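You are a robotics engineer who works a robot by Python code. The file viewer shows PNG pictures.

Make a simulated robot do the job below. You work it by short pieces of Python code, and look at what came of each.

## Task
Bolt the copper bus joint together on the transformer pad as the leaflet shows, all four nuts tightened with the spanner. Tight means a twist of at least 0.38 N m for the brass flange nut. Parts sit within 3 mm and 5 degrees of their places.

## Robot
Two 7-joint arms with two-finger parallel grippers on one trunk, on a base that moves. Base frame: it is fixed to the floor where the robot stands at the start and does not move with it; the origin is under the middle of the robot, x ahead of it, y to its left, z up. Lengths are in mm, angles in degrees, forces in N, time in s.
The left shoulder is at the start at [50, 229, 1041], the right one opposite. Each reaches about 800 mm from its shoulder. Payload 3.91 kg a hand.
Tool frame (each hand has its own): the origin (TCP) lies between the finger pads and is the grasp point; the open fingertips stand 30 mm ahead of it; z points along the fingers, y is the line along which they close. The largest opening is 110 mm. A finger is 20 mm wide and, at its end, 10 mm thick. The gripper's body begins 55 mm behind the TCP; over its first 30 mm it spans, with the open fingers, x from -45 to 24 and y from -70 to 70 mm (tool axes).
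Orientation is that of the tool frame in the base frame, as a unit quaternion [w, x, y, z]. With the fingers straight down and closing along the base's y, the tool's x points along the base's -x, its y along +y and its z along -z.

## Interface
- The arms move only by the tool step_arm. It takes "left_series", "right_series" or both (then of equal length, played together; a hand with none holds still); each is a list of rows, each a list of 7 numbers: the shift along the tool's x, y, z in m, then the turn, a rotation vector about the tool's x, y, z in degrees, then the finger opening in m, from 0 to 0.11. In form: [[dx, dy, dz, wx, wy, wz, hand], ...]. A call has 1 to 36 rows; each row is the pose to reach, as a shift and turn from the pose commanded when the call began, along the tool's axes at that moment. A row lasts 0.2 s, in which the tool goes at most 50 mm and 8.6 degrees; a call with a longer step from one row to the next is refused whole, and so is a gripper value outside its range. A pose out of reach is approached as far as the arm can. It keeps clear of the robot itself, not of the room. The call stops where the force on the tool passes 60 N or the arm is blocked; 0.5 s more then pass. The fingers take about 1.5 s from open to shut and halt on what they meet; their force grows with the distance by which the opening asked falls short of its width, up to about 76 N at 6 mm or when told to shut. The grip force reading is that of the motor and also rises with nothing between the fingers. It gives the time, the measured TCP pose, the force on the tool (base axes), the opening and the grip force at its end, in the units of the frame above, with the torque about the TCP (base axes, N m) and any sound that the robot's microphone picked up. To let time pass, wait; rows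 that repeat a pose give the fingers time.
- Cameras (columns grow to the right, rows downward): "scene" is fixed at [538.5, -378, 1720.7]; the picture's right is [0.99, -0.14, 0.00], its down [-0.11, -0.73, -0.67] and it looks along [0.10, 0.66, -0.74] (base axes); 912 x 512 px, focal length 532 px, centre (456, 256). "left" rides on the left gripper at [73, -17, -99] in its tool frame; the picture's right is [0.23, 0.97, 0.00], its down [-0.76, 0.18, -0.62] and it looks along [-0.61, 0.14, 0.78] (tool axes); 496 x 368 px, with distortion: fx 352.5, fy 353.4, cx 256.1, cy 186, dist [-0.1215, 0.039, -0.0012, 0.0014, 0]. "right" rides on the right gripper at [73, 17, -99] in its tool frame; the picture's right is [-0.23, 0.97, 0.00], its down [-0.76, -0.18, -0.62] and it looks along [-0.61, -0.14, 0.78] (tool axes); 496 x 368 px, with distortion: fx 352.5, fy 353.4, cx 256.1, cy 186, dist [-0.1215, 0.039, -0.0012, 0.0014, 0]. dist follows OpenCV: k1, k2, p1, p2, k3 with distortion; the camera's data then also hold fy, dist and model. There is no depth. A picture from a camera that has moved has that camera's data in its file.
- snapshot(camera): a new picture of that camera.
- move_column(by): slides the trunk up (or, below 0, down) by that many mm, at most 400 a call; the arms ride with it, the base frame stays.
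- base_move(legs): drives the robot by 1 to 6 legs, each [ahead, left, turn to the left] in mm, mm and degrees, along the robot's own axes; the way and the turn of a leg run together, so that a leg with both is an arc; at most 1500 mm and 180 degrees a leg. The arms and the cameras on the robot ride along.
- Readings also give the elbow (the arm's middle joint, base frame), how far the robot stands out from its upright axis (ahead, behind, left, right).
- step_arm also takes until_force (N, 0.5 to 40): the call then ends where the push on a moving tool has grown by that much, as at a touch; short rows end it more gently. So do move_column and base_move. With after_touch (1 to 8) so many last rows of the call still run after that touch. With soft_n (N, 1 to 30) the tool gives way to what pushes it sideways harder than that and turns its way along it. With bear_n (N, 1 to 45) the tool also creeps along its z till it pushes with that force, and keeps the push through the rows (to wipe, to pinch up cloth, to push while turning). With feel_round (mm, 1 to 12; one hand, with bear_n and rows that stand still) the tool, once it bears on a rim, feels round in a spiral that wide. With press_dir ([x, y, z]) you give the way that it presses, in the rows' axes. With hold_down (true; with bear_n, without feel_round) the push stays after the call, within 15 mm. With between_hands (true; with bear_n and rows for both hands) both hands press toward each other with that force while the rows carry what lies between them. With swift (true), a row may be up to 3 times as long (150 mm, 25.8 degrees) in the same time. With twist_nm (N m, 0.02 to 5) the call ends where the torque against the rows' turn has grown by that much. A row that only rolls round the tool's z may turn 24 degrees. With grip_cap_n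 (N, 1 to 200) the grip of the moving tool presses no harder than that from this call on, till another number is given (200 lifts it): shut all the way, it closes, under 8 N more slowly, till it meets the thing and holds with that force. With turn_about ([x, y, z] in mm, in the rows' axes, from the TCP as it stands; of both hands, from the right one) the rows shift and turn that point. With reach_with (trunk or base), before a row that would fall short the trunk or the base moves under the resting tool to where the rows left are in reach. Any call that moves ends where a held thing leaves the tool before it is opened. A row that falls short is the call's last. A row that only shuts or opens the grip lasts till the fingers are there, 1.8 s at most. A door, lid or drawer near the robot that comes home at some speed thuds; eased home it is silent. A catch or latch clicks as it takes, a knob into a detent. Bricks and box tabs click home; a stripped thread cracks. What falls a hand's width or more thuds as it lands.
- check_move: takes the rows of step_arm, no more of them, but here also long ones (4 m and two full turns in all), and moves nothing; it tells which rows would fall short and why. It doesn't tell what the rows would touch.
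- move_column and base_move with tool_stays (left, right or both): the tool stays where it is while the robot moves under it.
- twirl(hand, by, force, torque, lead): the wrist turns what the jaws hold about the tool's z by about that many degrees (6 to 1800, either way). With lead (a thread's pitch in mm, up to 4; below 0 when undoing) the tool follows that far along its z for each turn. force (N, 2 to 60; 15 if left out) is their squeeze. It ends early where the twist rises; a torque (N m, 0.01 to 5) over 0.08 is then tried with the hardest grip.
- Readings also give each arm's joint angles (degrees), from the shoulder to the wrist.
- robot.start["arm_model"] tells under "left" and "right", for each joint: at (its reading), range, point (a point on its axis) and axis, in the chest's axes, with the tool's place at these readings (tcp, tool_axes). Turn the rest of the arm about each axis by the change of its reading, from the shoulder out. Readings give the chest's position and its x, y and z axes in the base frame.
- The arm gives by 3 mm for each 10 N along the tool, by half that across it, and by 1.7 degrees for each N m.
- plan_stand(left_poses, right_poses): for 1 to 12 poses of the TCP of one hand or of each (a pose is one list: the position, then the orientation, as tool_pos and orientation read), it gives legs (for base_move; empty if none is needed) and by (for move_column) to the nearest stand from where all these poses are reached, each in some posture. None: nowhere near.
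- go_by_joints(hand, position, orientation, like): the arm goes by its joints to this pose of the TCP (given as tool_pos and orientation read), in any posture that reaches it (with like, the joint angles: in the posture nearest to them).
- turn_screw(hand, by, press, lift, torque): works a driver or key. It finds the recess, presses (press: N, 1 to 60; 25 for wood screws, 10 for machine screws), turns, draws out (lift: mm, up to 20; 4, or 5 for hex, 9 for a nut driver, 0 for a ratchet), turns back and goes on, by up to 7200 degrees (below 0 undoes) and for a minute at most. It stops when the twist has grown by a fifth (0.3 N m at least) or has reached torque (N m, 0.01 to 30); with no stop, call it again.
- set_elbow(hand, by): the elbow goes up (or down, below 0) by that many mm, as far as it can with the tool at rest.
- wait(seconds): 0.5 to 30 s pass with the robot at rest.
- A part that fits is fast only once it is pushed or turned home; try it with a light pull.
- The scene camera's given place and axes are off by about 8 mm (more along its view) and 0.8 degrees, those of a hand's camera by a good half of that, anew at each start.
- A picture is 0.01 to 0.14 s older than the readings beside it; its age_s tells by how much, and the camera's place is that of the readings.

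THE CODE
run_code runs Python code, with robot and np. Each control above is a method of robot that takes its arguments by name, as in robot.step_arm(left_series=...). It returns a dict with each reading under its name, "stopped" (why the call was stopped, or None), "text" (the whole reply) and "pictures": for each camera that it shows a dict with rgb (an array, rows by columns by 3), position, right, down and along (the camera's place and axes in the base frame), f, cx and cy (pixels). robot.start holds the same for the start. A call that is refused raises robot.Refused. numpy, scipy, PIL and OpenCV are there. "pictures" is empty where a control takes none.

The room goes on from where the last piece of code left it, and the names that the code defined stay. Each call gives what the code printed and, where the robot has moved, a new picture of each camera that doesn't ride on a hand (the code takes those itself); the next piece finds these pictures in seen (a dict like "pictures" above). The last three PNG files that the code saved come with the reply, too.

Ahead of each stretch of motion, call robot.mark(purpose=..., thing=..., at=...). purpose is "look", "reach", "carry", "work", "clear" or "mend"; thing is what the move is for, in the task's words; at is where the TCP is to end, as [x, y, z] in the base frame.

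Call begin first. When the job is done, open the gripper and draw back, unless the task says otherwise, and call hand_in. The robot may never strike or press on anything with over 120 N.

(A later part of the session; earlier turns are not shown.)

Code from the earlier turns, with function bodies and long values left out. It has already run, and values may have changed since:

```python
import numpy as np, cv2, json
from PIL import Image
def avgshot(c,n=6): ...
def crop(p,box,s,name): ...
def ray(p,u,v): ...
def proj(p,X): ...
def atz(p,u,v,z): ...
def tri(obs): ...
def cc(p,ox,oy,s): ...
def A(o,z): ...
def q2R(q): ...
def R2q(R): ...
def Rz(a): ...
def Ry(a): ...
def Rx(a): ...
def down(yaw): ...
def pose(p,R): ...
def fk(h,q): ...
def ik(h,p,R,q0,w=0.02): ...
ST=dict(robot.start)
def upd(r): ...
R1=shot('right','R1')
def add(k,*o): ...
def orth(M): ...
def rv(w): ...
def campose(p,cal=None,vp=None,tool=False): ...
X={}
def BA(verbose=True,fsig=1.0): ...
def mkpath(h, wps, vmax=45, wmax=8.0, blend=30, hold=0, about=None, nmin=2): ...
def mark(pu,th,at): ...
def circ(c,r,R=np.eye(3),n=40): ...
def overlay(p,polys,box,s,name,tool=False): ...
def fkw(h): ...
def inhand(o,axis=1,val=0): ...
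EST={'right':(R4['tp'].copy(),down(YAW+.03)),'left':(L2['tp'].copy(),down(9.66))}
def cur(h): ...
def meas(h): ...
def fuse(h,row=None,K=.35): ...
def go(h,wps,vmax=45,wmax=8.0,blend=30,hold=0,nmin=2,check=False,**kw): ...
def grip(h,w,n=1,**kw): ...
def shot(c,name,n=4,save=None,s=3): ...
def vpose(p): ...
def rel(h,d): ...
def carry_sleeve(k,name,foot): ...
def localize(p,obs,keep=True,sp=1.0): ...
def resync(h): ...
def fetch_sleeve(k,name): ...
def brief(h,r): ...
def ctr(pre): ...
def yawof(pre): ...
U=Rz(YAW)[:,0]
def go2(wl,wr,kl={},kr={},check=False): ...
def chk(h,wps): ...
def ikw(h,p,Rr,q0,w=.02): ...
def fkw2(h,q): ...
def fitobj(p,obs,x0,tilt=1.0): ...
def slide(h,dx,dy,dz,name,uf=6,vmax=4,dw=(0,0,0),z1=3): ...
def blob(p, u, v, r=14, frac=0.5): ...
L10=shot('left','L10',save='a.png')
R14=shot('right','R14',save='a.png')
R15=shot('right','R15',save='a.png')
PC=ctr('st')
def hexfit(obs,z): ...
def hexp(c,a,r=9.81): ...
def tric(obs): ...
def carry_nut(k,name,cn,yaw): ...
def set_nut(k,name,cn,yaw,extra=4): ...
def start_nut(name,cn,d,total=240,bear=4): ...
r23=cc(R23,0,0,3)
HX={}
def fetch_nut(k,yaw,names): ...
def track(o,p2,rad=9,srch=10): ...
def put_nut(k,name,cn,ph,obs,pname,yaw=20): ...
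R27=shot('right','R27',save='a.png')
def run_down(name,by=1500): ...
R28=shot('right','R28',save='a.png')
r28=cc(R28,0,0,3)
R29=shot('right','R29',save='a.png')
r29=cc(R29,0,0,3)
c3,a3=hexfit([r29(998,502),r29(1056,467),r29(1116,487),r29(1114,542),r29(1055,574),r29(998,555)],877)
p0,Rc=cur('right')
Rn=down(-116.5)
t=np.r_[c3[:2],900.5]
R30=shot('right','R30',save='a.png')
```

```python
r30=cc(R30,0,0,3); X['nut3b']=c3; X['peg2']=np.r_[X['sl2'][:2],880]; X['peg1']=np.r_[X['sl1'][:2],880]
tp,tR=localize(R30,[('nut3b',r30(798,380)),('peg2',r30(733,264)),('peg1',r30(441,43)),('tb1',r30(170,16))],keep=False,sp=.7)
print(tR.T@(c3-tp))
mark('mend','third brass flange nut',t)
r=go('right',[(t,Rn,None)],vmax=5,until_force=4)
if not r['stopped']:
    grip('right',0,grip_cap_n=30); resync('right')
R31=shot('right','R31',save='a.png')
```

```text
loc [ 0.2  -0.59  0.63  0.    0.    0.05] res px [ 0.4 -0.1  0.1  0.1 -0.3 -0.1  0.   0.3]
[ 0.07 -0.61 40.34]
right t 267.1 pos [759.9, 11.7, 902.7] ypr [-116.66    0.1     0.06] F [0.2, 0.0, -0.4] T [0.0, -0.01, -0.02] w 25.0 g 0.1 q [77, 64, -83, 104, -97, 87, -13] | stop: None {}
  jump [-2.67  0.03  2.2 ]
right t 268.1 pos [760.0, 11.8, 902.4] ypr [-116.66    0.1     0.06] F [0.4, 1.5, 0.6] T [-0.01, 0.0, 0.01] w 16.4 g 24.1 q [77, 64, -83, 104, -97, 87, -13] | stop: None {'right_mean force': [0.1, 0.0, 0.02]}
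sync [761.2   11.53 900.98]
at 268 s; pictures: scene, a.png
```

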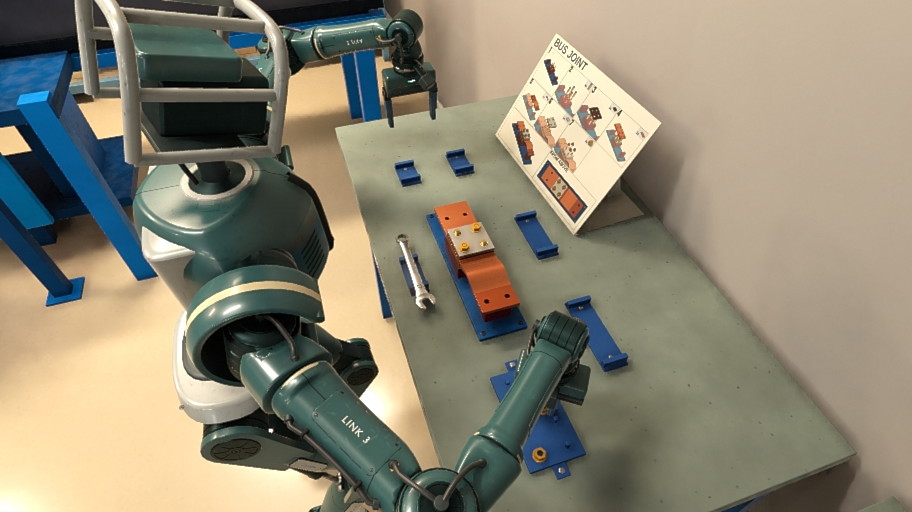

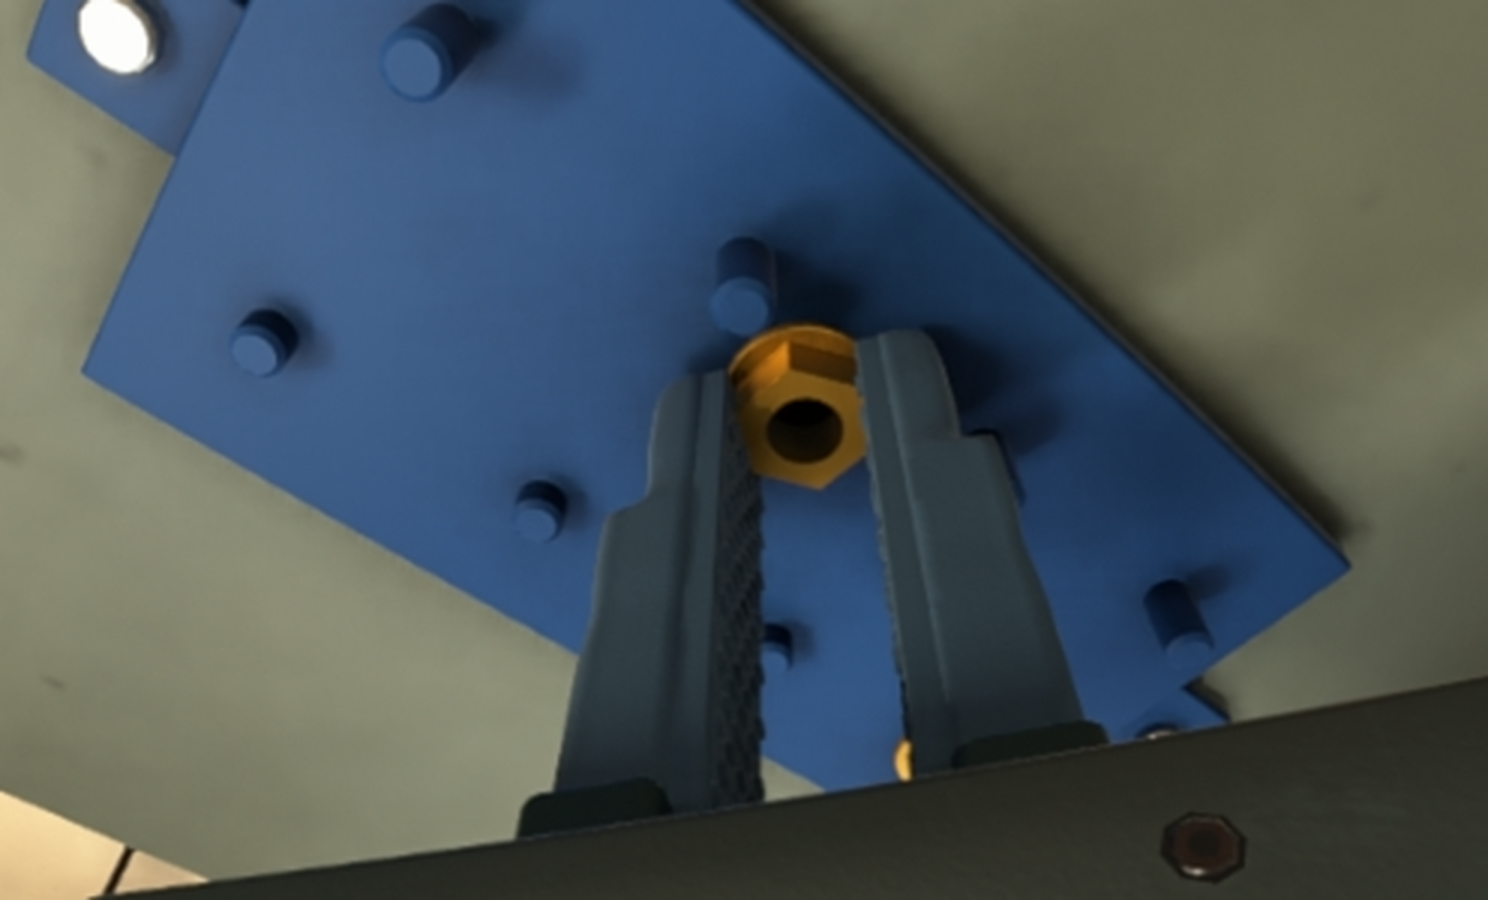

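```python
r31=cc(R31,0,0,3)
tp,tR=localize(R31,[('peg2',r31(740,308)),('peg1',r31(413,67)),('tb1',r31(117,33))],keep=False,sp=1)
zn=tp[2]-876.9; cn=inhand(r31(804,431),2,zn); print(zn,cn)
carry_nut('stFR','third brass flange nut',cn,20)
R32=shot('right','R32',save='a.png')
```

```text
loc [ 0.08 -0.29  0.37 -0.02  0.01  0.01] res px [-0.   0.3 -0.1 -0.6  0.1  0.4]
24.278418116207035 [ 1.07 -0.16 24.28]
right t 272.5 pos [718.6, 354.3, 980.9] ypr [20.39  0.09  0.13] F [0.1, 0.6, 0.5] T [0.0, 0.0, 0.0] w 16.4 g 24.1 q [88, 8, -82, 83, -92, 97, -117] | stop: None {}
at 272 s; pictures: scene, a.png
```

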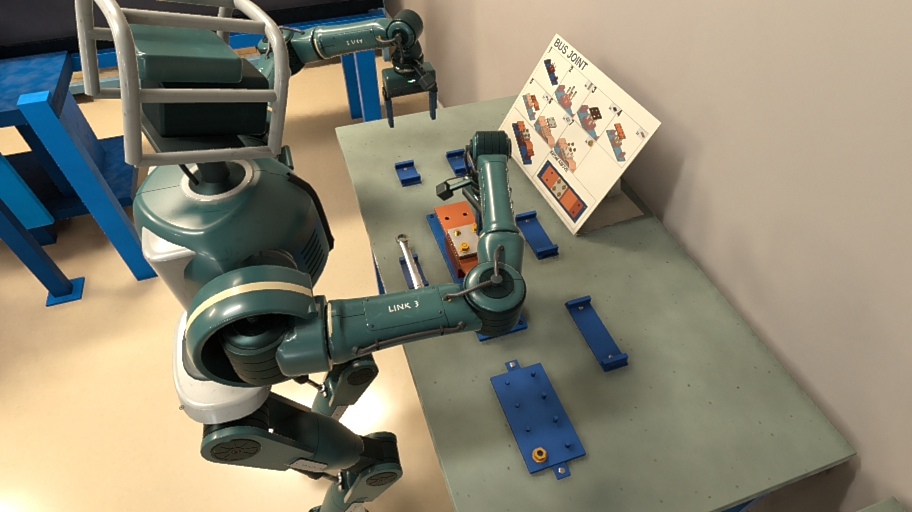

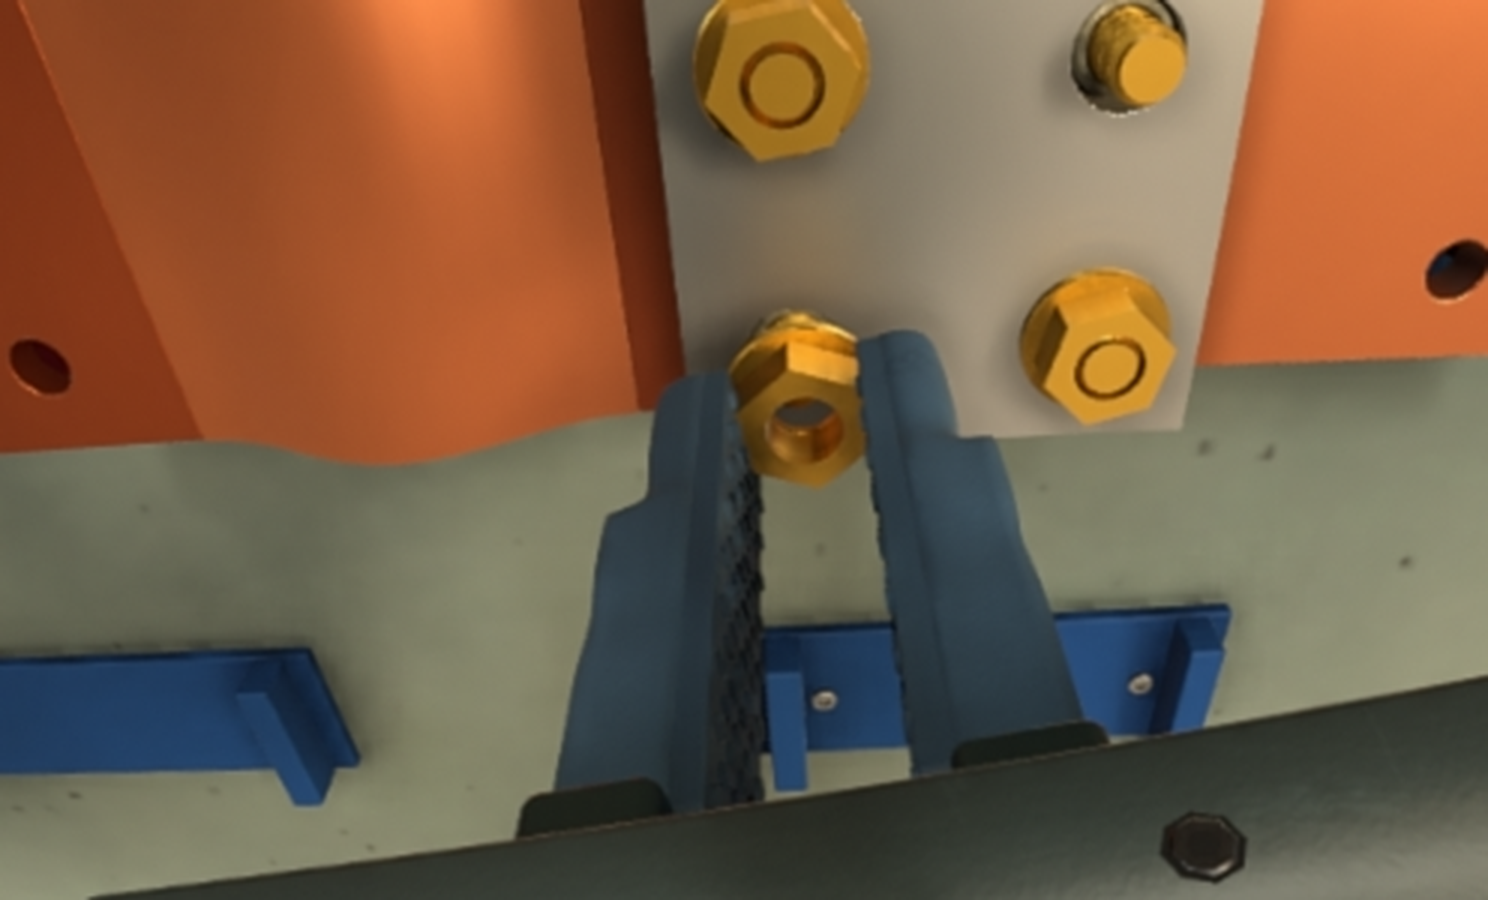

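```python
r32=cc(R32,0,0,3)
put_nut('stFR','third brass flange nut',cn,R32,[('stNL',r32(1151,71)),('stFL',r32(1110,367)),('stNR',r32(782,85))],'R33')
R34=shot('right','R34',save='a.png')
```

```text
loc [-0.1  -0.33 -0.09 -0.01  0.   -0.02] res px [ 0.4 -0.5 -0.7  0.2  0.2  0.3]
hover [ 0.   -0.75 13.76]
right t 274.9 pos [720.1, 353.5, 974.1] ypr [19.7   0.4  -0.28] F [1.2, -0.3, 1.4] T [0.0, -0.07, 0.0] w 16.4 g 24.6 q [88, 8, -83, 83, -93, 97, -116] | stop: stopped in row 8 (right hand): the force on the tool changed by as much as was asked; the commanded pose now lies on the row's line, as far along as the tool got {}
loc [-0.25 -0.23  0.34 -0.01  0.01 -0.  ] res px [ 0.6 -0.6 -0.8  0.   0.1  0.5]
touch [-0.39  0.14  6.89]
right t 278.4 pos [717.2, 354.0, 972.3] ypr [140.12   0.37   0.35] F [1.1, -0.1, 1.7] T [-0.05, -0.01, 0.01] w 16.4 g 23.9 q [85, 8, -79, 83, -96, 100, 124] | stop: None {}
sync [717.26 354.22 972.56]
at 278 s; pictures: scene, a.png
```

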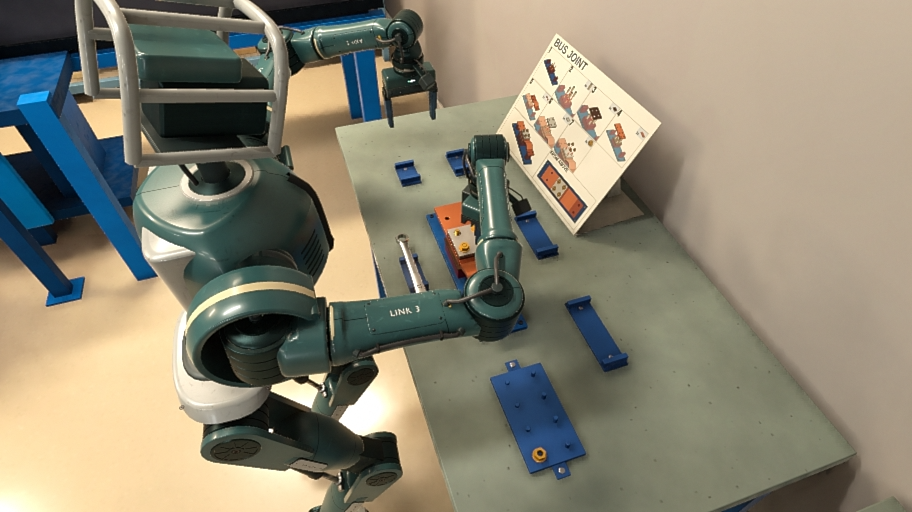

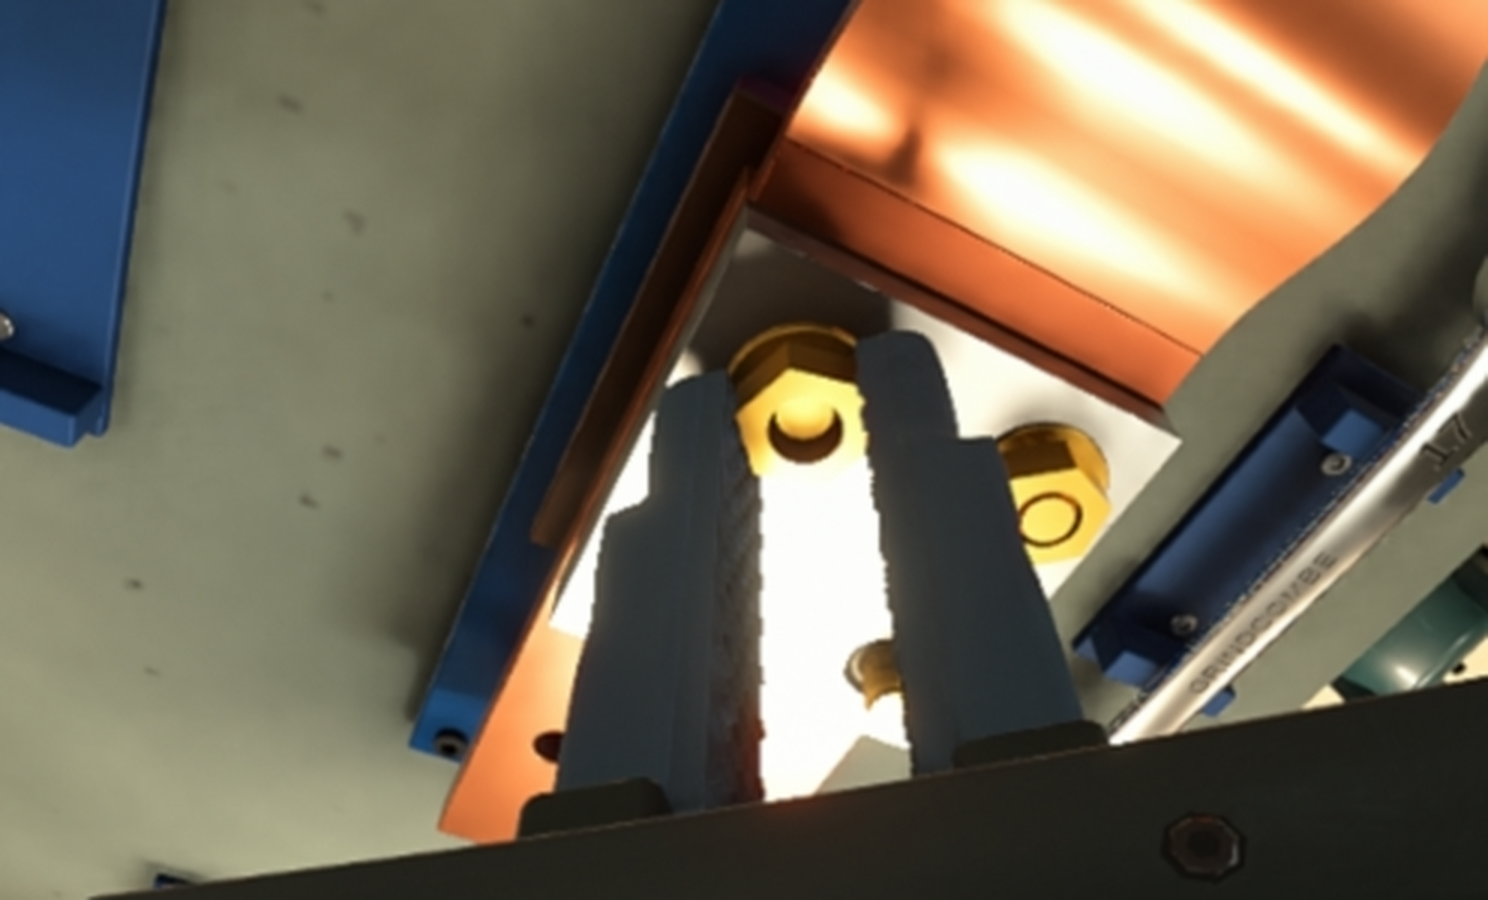

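```python
run_down('third brass flange nut'); print(ST['right_elbow'])
R35=shot('right','R35',save='a.png')
```

```text
right t 330.5 pos [717.7, 352.4, 968.0] ypr [-75.62  -1.1    0.27] F [0.0, 0.2, -0.3] T [-0.01, -0.02, -0.01] w 26.4 g 0.2 q [90, 8, -87, 83, -91, 94, -20] | stop: the twist at the wrist rose to the torque asked for {'right_mean force': [-0.17, 0.06, -0.26], 'fingers rolled': 1163.0, 'strokes': 9}
sync [717.28 352.88 967.72]
[668.2, 59.0, 1138.7]
at 331 s; pictures: scene, a.png
```

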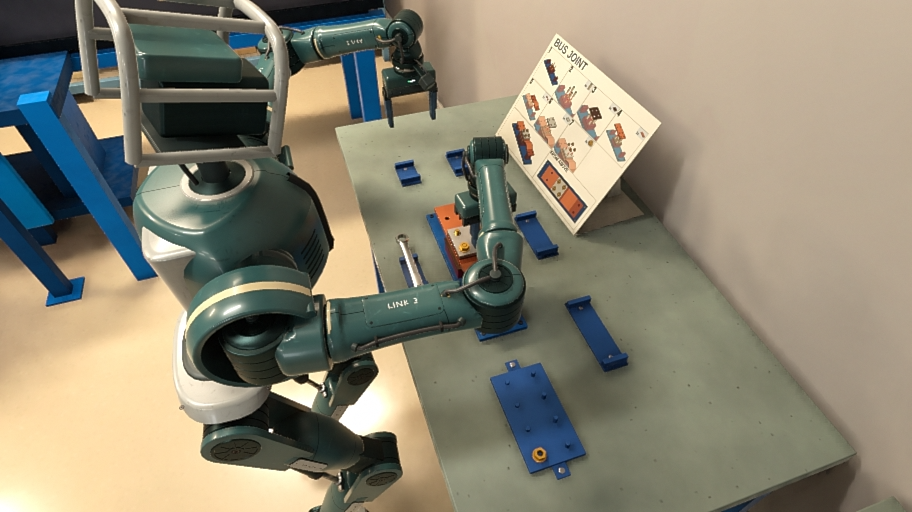

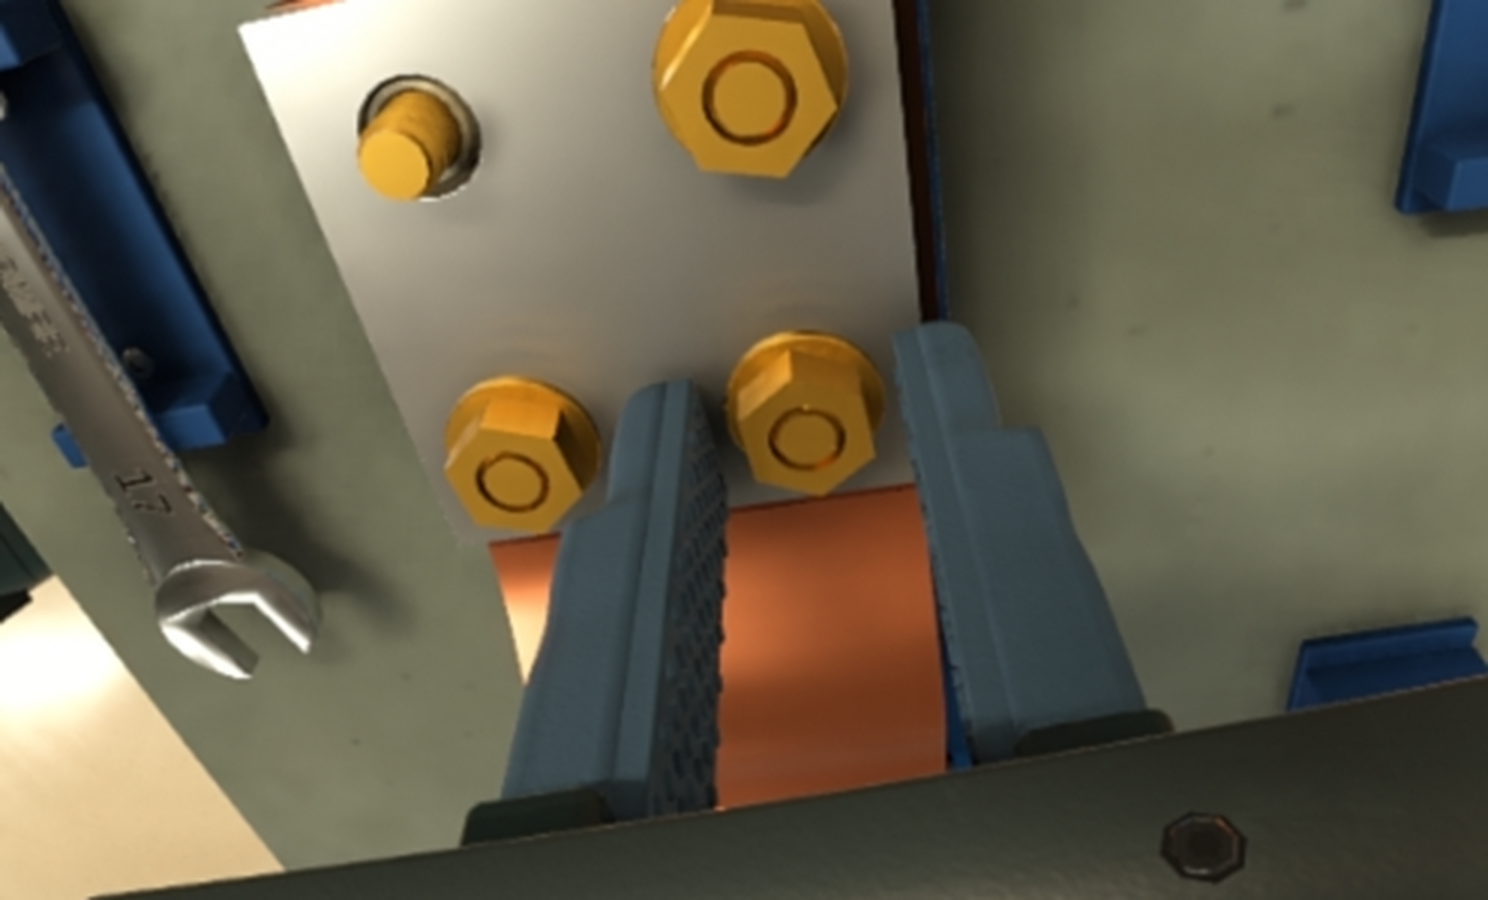

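```python
r35=cc(R35,0,0,3)
tp,tR=localize(R35,[('stNL',r35(394,165)),('stFL',r35(749,98)),('stFR',r35(807,438)),('stNR',r35(512,482))])
HX['FR']=hexfit([r35(737,424),r35(791,378),r35(861,392),r35(876,455),r35(820,496),r35(753,481)],943.6)
p0,Rc=cur('right'); t=np.r_[X['nut4'][:2],900.3]; Rn=down(9.8)
mark('reach','fourth brass flange nut',t)
go('right',[(np.r_[p0[:2],1010],Rc,None),(np.r_[t[:2],990],Rn,29),(t+[0,0,16],Rn,29)],blend=25); resync('right')
R36=shot('right','R36',save='a.png')
```

```text
loc [ 1.25  0.3  -0.22  0.02 -0.01 -0.03] res px [-0.4 -0.2  0.3  0.4 -0.   0.1  0.3 -0.4]
hex [718.63 352.81 943.6 ] corner dir -15.3 r [ 9.8  9.8 10.2 10.1  9.9 10.1]
right t 333.9 pos [735.1, -66.4, 915.6] ypr [9.76 0.11 0.01] F [0.0, 0.3, -0.5] T [0.02, 0.03, 0.03] w 29.5 g 0.0 q [79, 77, -83, 108, -94, 87, -149] | stop: None {}
sync [735.67 -66.62 915.98]
at 334 s; pictures: scene, a.png
```

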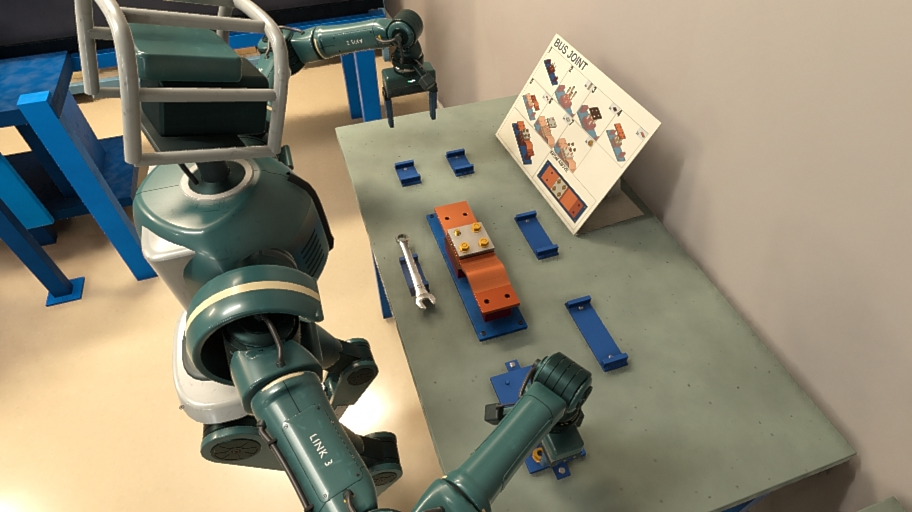

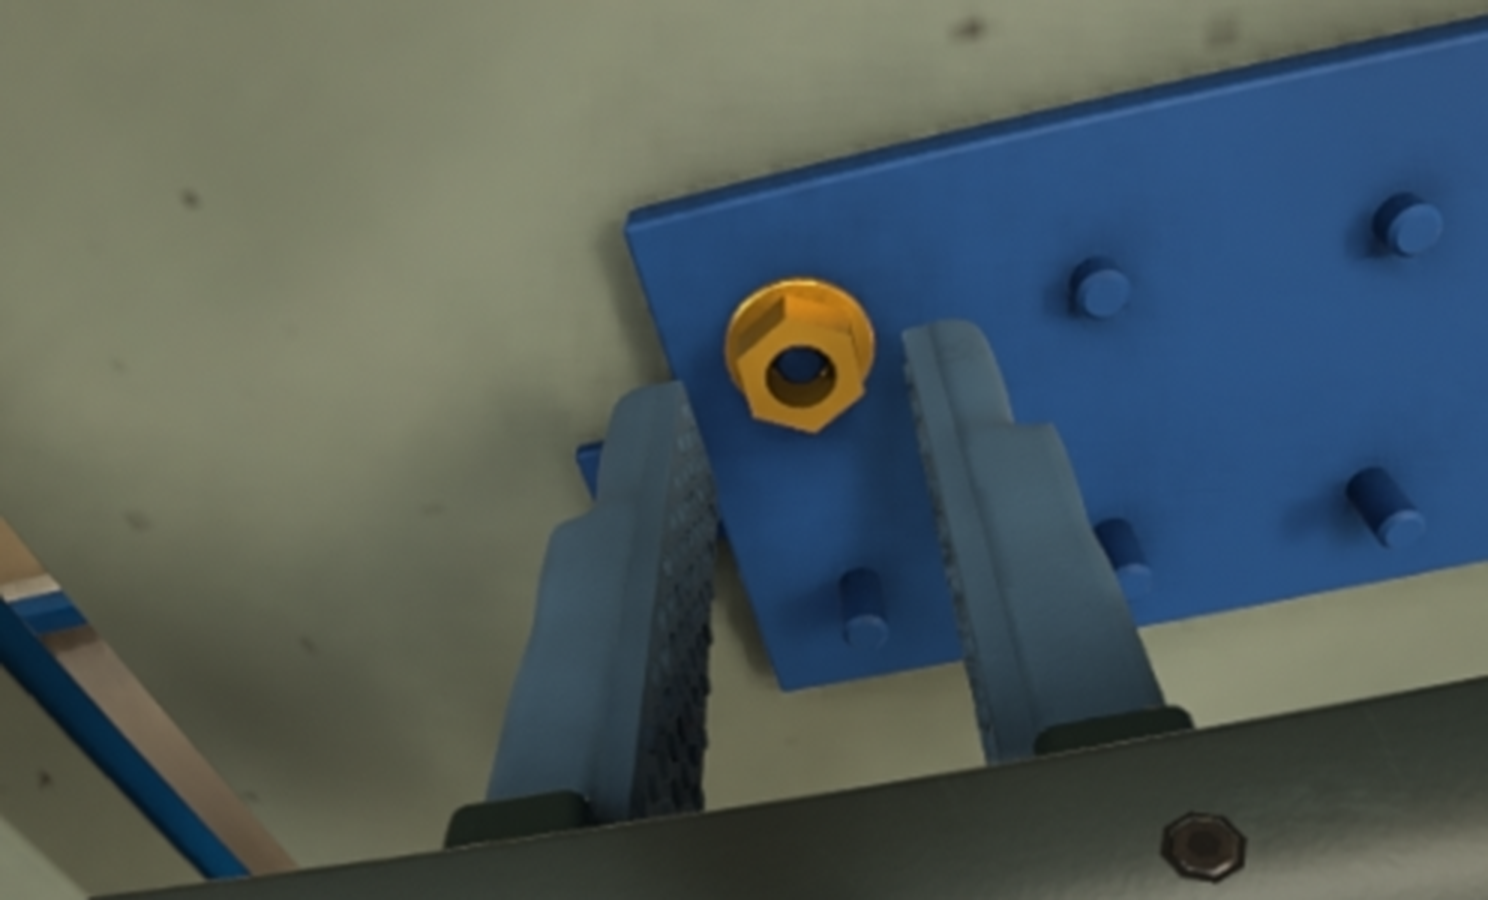

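```python
r36=cc(R36,0,0,3); X['peg4']=np.r_[X['sl4'][:2],880]
ob=[('nut4',r36(801,376)),('peg2',r36(1403,528)),('peg4',r36(865,632))]
tp,tR=localize(R36,ob,keep=False,sp=.5); print(tR.T@(X['nut4']-tp))
go('right',[(t,Rn,None)],vmax=8)
grip('right',0,grip_cap_n=30); resync('right')
R37=shot('right','R37',save='b.png')
assert 15.5<ST['right_width']<17.2
carry_nut('stNL','fourth brass flange nut',np.array([.3,0,24.5]),20)
R38=shot('right','R38',save='a.png')
```

```text
loc [ 0.49  0.07  0.39 -0.   -0.01  0.03] res px [-0.3  0.2  0.  -0.   0.3  0. ]
[ 0.82 -0.29 39.8 ]
right t 335.0 pos [735.5, -66.9, 900.2] ypr [9.76 0.   0.  ] F [0.3, 0.0, 0.5] T [0.02, -0.02, -0.02] w 29.5 g 0.0 q [77, 77, -84, 107, -95, 84, -150] | stop: None {}
right t 336.3 pos [735.5, -66.8, 900.2] ypr [9.76 0.   0.  ] F [-1.1, -0.2, -0.3] T [-0.02, 0.03, -0.01] w 16.3 g 29.4 q [77, 77, -84, 107, -95, 84, -150] | stop: None {'right_mean force': [0.09, 0.03, 0.0]}
sync [735.42 -66.77 900.45]
right t 339.5 pos [668.4, 390.2, 983.3] ypr [20.04  0.09  0.13] F [0.1, 0.0, -0.4] T [0.02, -0.02, 0.04] w 16.3 g 29.1 q [91, 3, -85, 86, -89, 95, -108] | stop: None {}
at 340 s; pictures: scene, b.png, a.png
```

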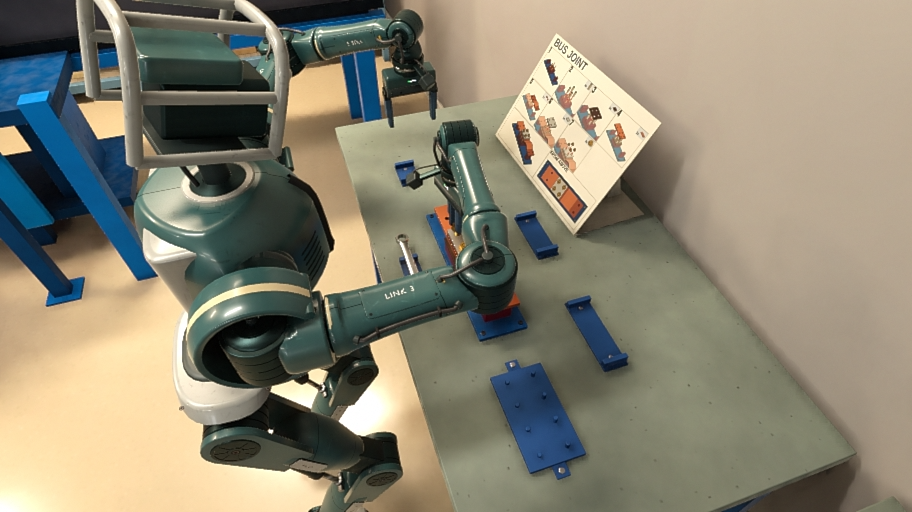

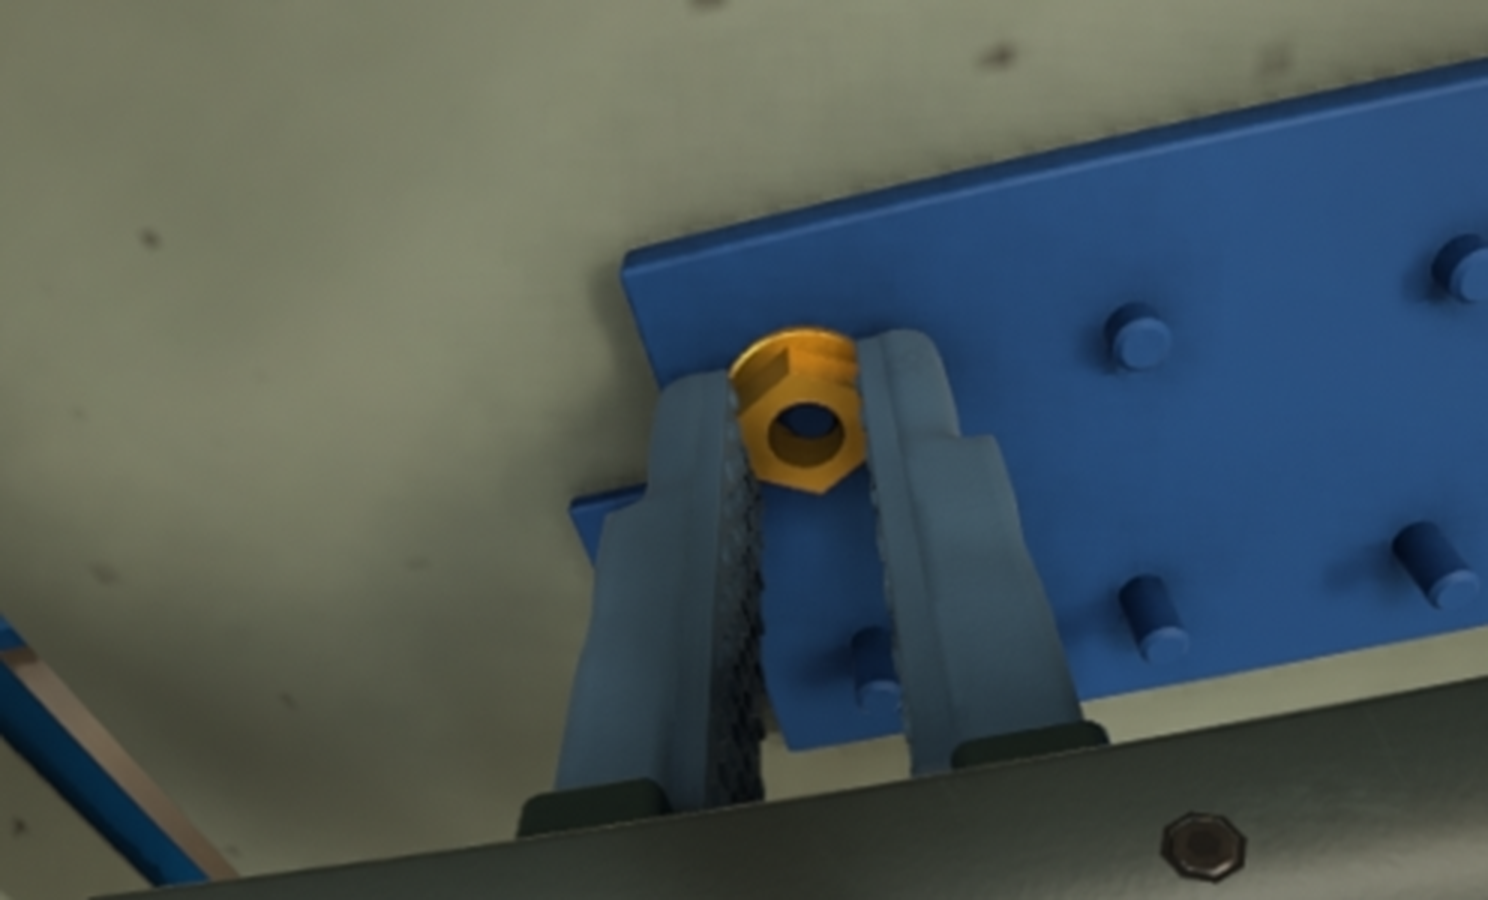

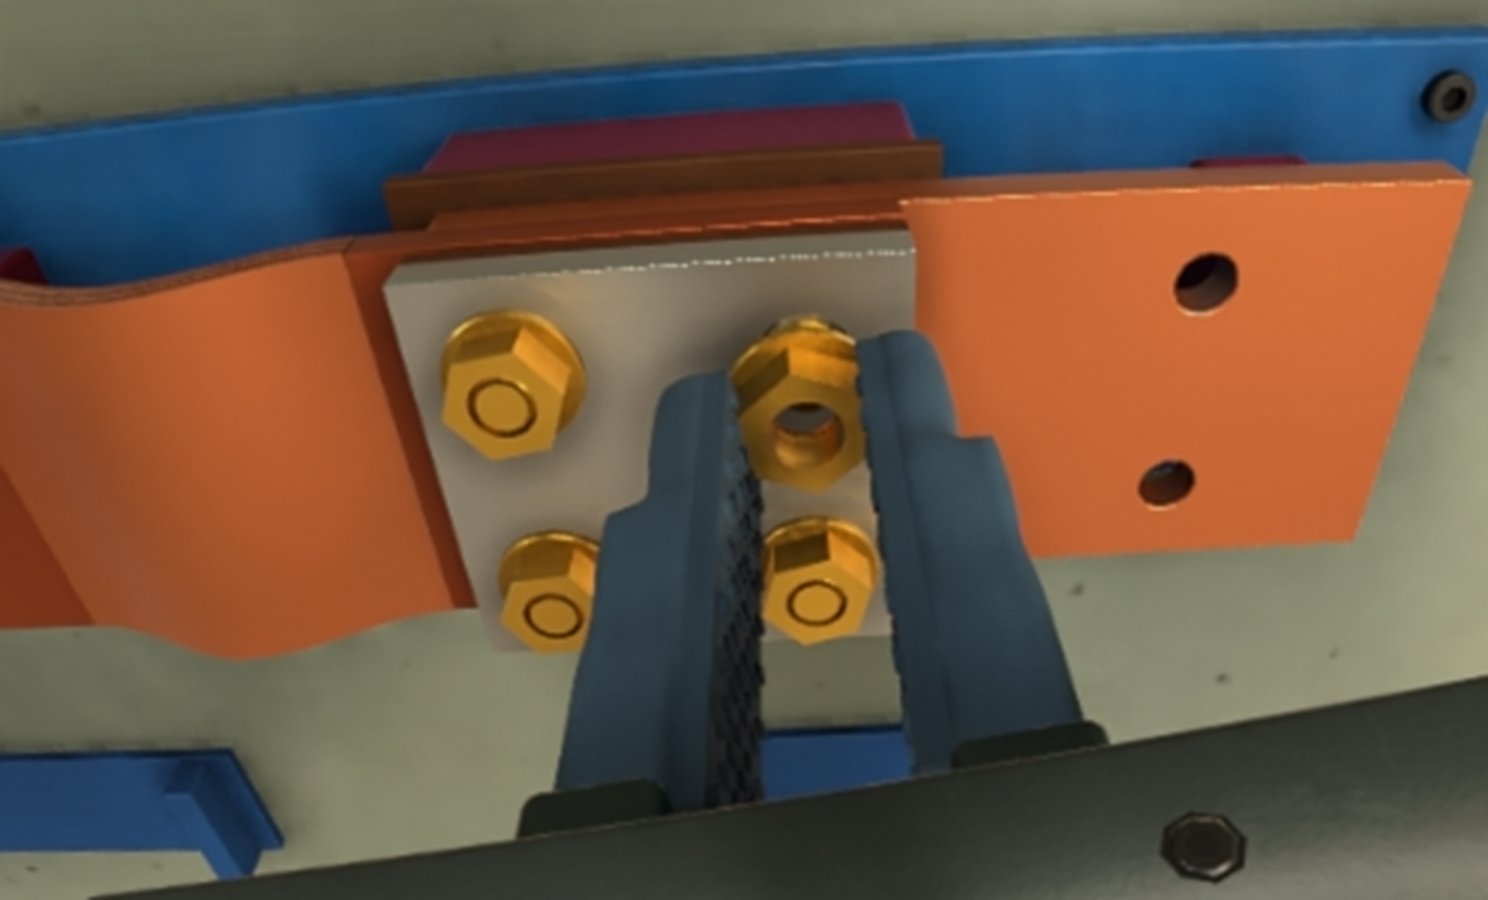

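```python
r38=cc(R38,0,0,3); cn=inhand(cc(R37,0,0,3)(806,435),2,23.7); print(cn)
put_nut('stNL','fourth brass flange nut',cn,R38,[('stNR',r38(502,408)),('stFL',r38(816,603)),('stFR',r38(553,615))],'R39')
R40=shot('right','R40',save='a.png')
```

```text
[ 0.74  0.03 23.7 ]
loc [-0.06 -0.23 -0.08 -0.   -0.    0.  ] res px [-0.  -0.1 -0.1 -0.1  0.2  0.2]
hover [-1.57  0.36 15.02]
right t 341.5 pos [669.1, 390.8, 974.5] ypr [20.15 -0.3  -0.29] F [0.1, 0.4, 0.0] T [-0.01, -0.01, -0.01] w 16.3 g 29.4 q [91, 3, -86, 86, -90, 94, -107] | stop: None {}
loc [-0.33 -0.15  0.18  0.01 -0.01 -0.01] res px [ 0.  -0.3 -0.1  0.1  0.1  0.2]
touch [-0.79  0.05  7.32]
right t 345.2 pos [668.8, 390.9, 972.4] ypr [139.87   0.11  -0.04] F [0.2, -0.2, 5.5] T [-0.08, 0.02, 0.02] w 16.3 g 28.5 q [91, 3, -87, 86, -89, 94, 133] | stop: None {}
sync [669.03 390.68 972.04]
at 345 s; pictures: scene, a.png
```

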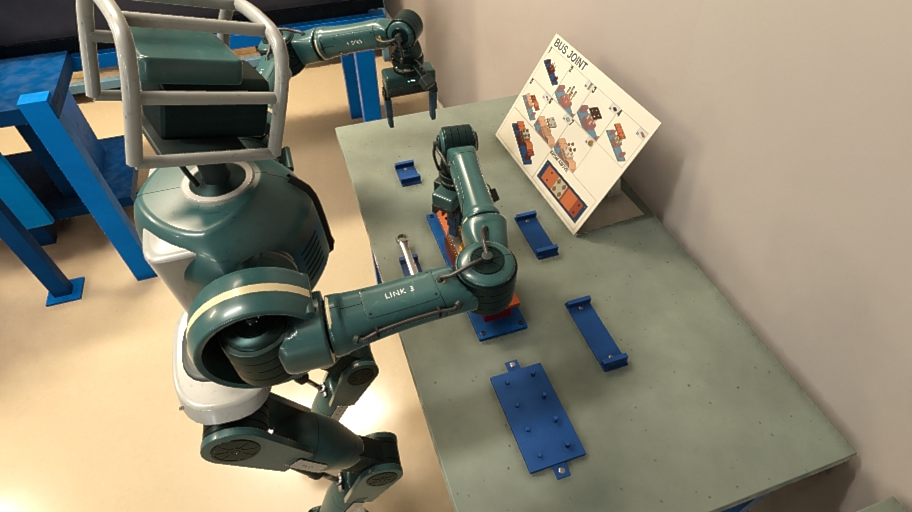

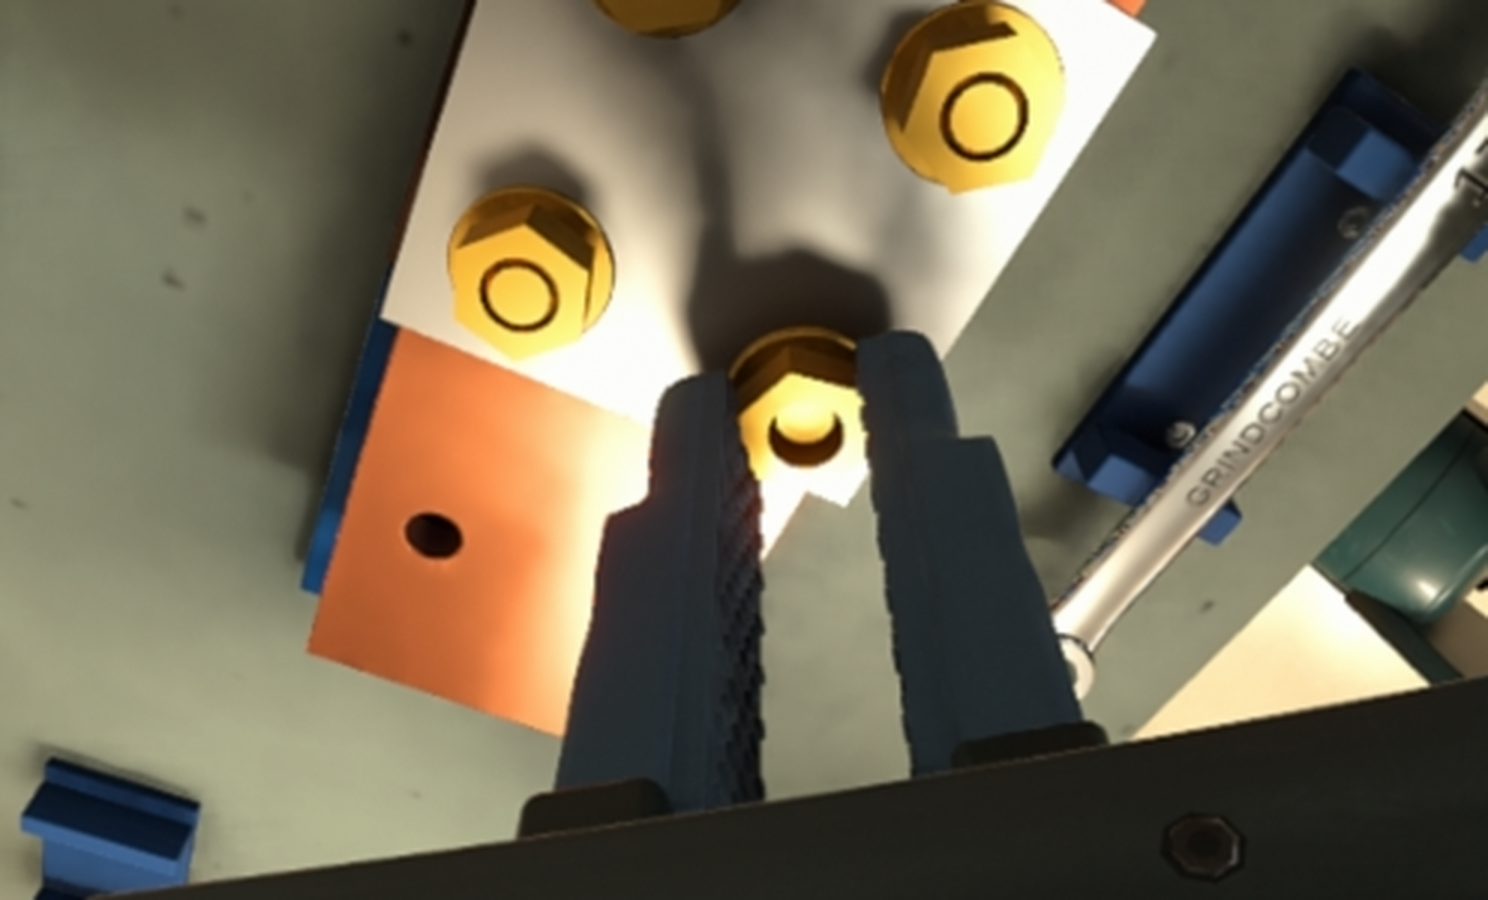

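```python
run_down('fourth brass flange nut'); print(ST['right_elbow'])
R41=shot('right','R41',save='a.png')
```

```text
right t 397.1 pos [668.9, 389.9, 968.2] ypr [-68.65   0.29   0.63] F [0.1, -0.1, 0.0] T [0.02, 0.03, 0.02] w 26.3 g 0.0 q [92, 3, -88, 86, -89, 92, -18] | stop: the twist at the wrist rose to the torque asked for {'right_mean force': [0.41, -0.31, -0.11], 'fingers rolled': 1166.0, 'strokes': 9}
sync [669.55 390.14 968.72]
[664.1, 91.8, 1145.7]
at 397 s; pictures: scene, a.png
```

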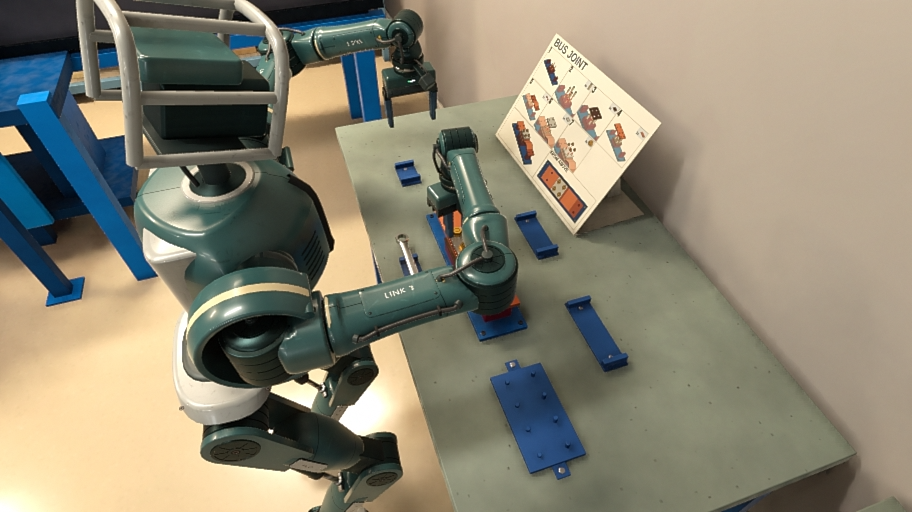

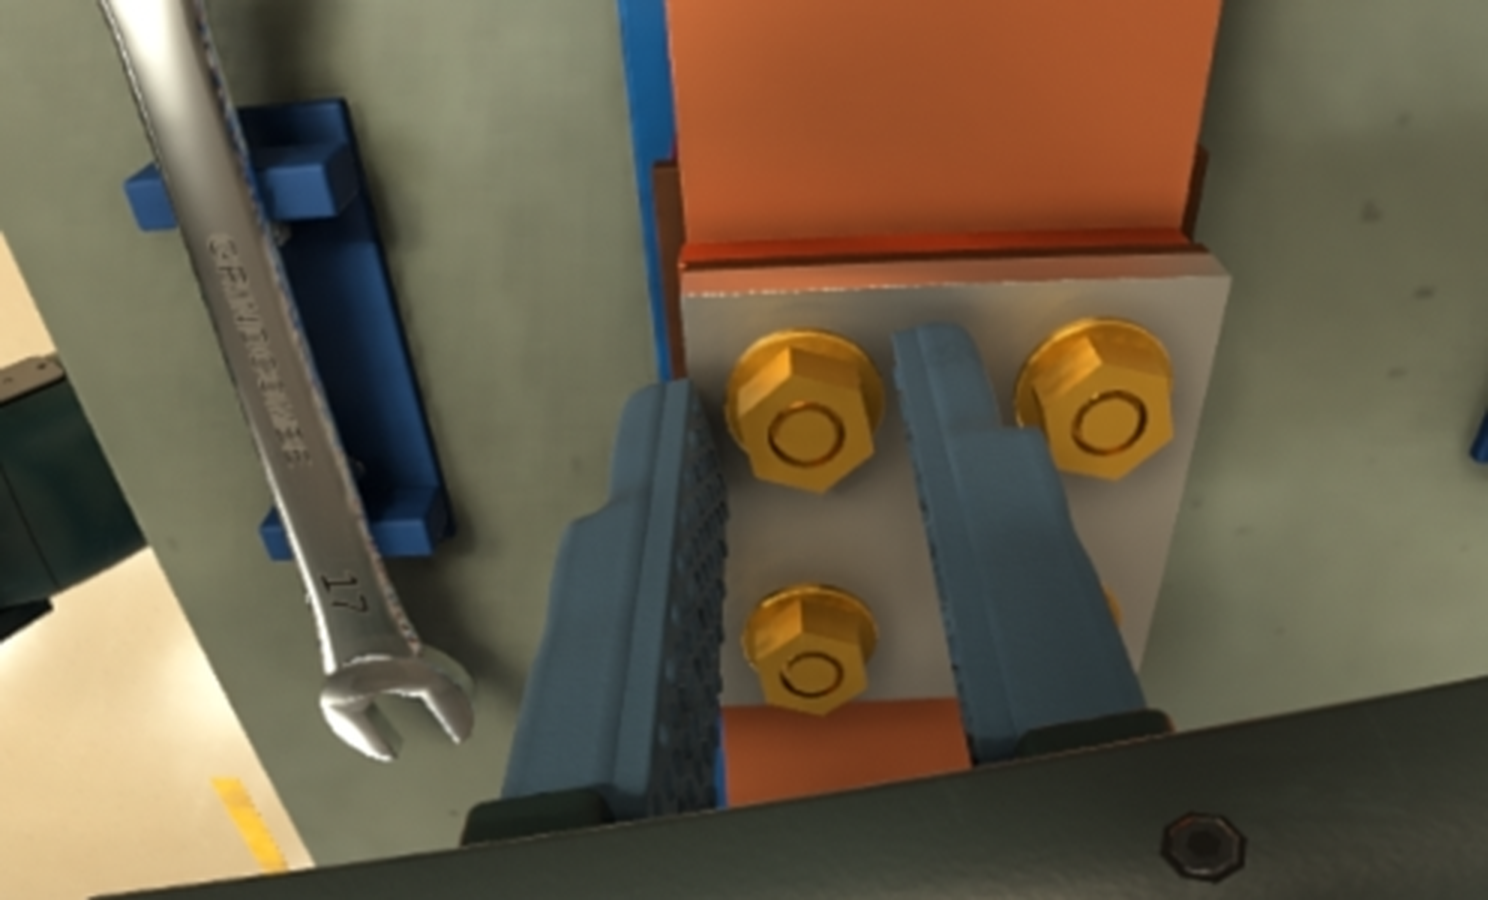

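```python
r41=cc(R41,0,0,3); r14=cc(R14,0,0,3); r15=cc(R15,0,0,3); r27=cc(R27,0,0,3)
E=dict(EST)
localize(R27,[('stFR',r27(520,295)),('stFL',r27(428,545))],keep=False)
z=cc(R15,145,0,7); localize(R15,[('stNR',z(218,335)),('stFR',z(1096,106))],keep=False)
tp,tR=localize(R41,[('stNL',r41(806,434)),('stFL',r41(1109,423)),('stNR',r41(811,675))])
HX['NL']=hexfit([r41(736,421),r41(790,375),r41(860,389),r41(874,452),r41(820,492),r41(752,477)],943.6)
print(tric([r14(358,471),r15(323,532),r23(273,719),r28(431,620),r35(307,652),r41(458,742),r27(1453,97)]))
print(tric([r14(302,410),r15(260,468),r28(388,559),r35(253,598),r41(423,694),r23(228,665)]))
print('support',tric([r41(141,231),cc(L10,0,0,3)(1430,311),r27(1118,643)]),tric([r41(274,560),r28(211,405),r35(73,467),r27(1343,405)]),X['ring'])
def ortho(p,c,yaw,w,h,s=8):
    xs,ys=np.meshgrid((np.arange(w*s)+.5)/s-w/2,h/2-(np.arange(h*s)+.5)/s)
    Pw=np.array(c)+np.c_[xs.ravel(),ys.ravel(),0*xs.ravel()]@Rz(yaw).T
    uv=proj(campose(p),Pw).astype(np.float32)
    return cv2.remap(p['rgb'],uv[:,0].reshape(xs.shape),uv[:,1].reshape(xs.shape),cv2.INTER_CUBIC)
c0=PC-125*U; c0[2]=885
Image.fromarray(np.hstack([ortho(p,c0,10,60,250,5) for p in [R1,R41,R28,R27,L10]])).save('a.png')
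```

```text
loc [ 0.42  0.11 -0.66 -0.01  0.    0.01] res px [-0.2  0.1  0.2 -0.1]
loc [-0.28  0.25 -0.77 -0.   -0.01 -0.02] res px [ 0.  -0.2 -0.1  0.2]
loc [-0.32  0.33 -0.81  0.02 -0.01 -0.02] res px [-0.2  0.   0.2  0.3 -0.  -0.4]
hex [669.28 390.9  943.6 ] corner dir -8.3 r [ 9.7  9.6 10.1 10.   9.7 10. ]
(array([602.59, 252.45, 885.02]), [0.9, 0.3, 0.3, 0.5, 0.3, 0.6, 0.4])
(array([593.66, 268.34, 883.27]), [1.1, 0.5, 0.4, 0.6, 0.5, 1.0])
support (array([546.57, 382.  , 879.11]), [0.3, 1.2, 1.0]) (array([560.72, 304.03, 879.44]), [0.4, 0.3, 0.1, 0.2]) [554.67 442.41 885.89]
at 397 s; pictures: a.png
```

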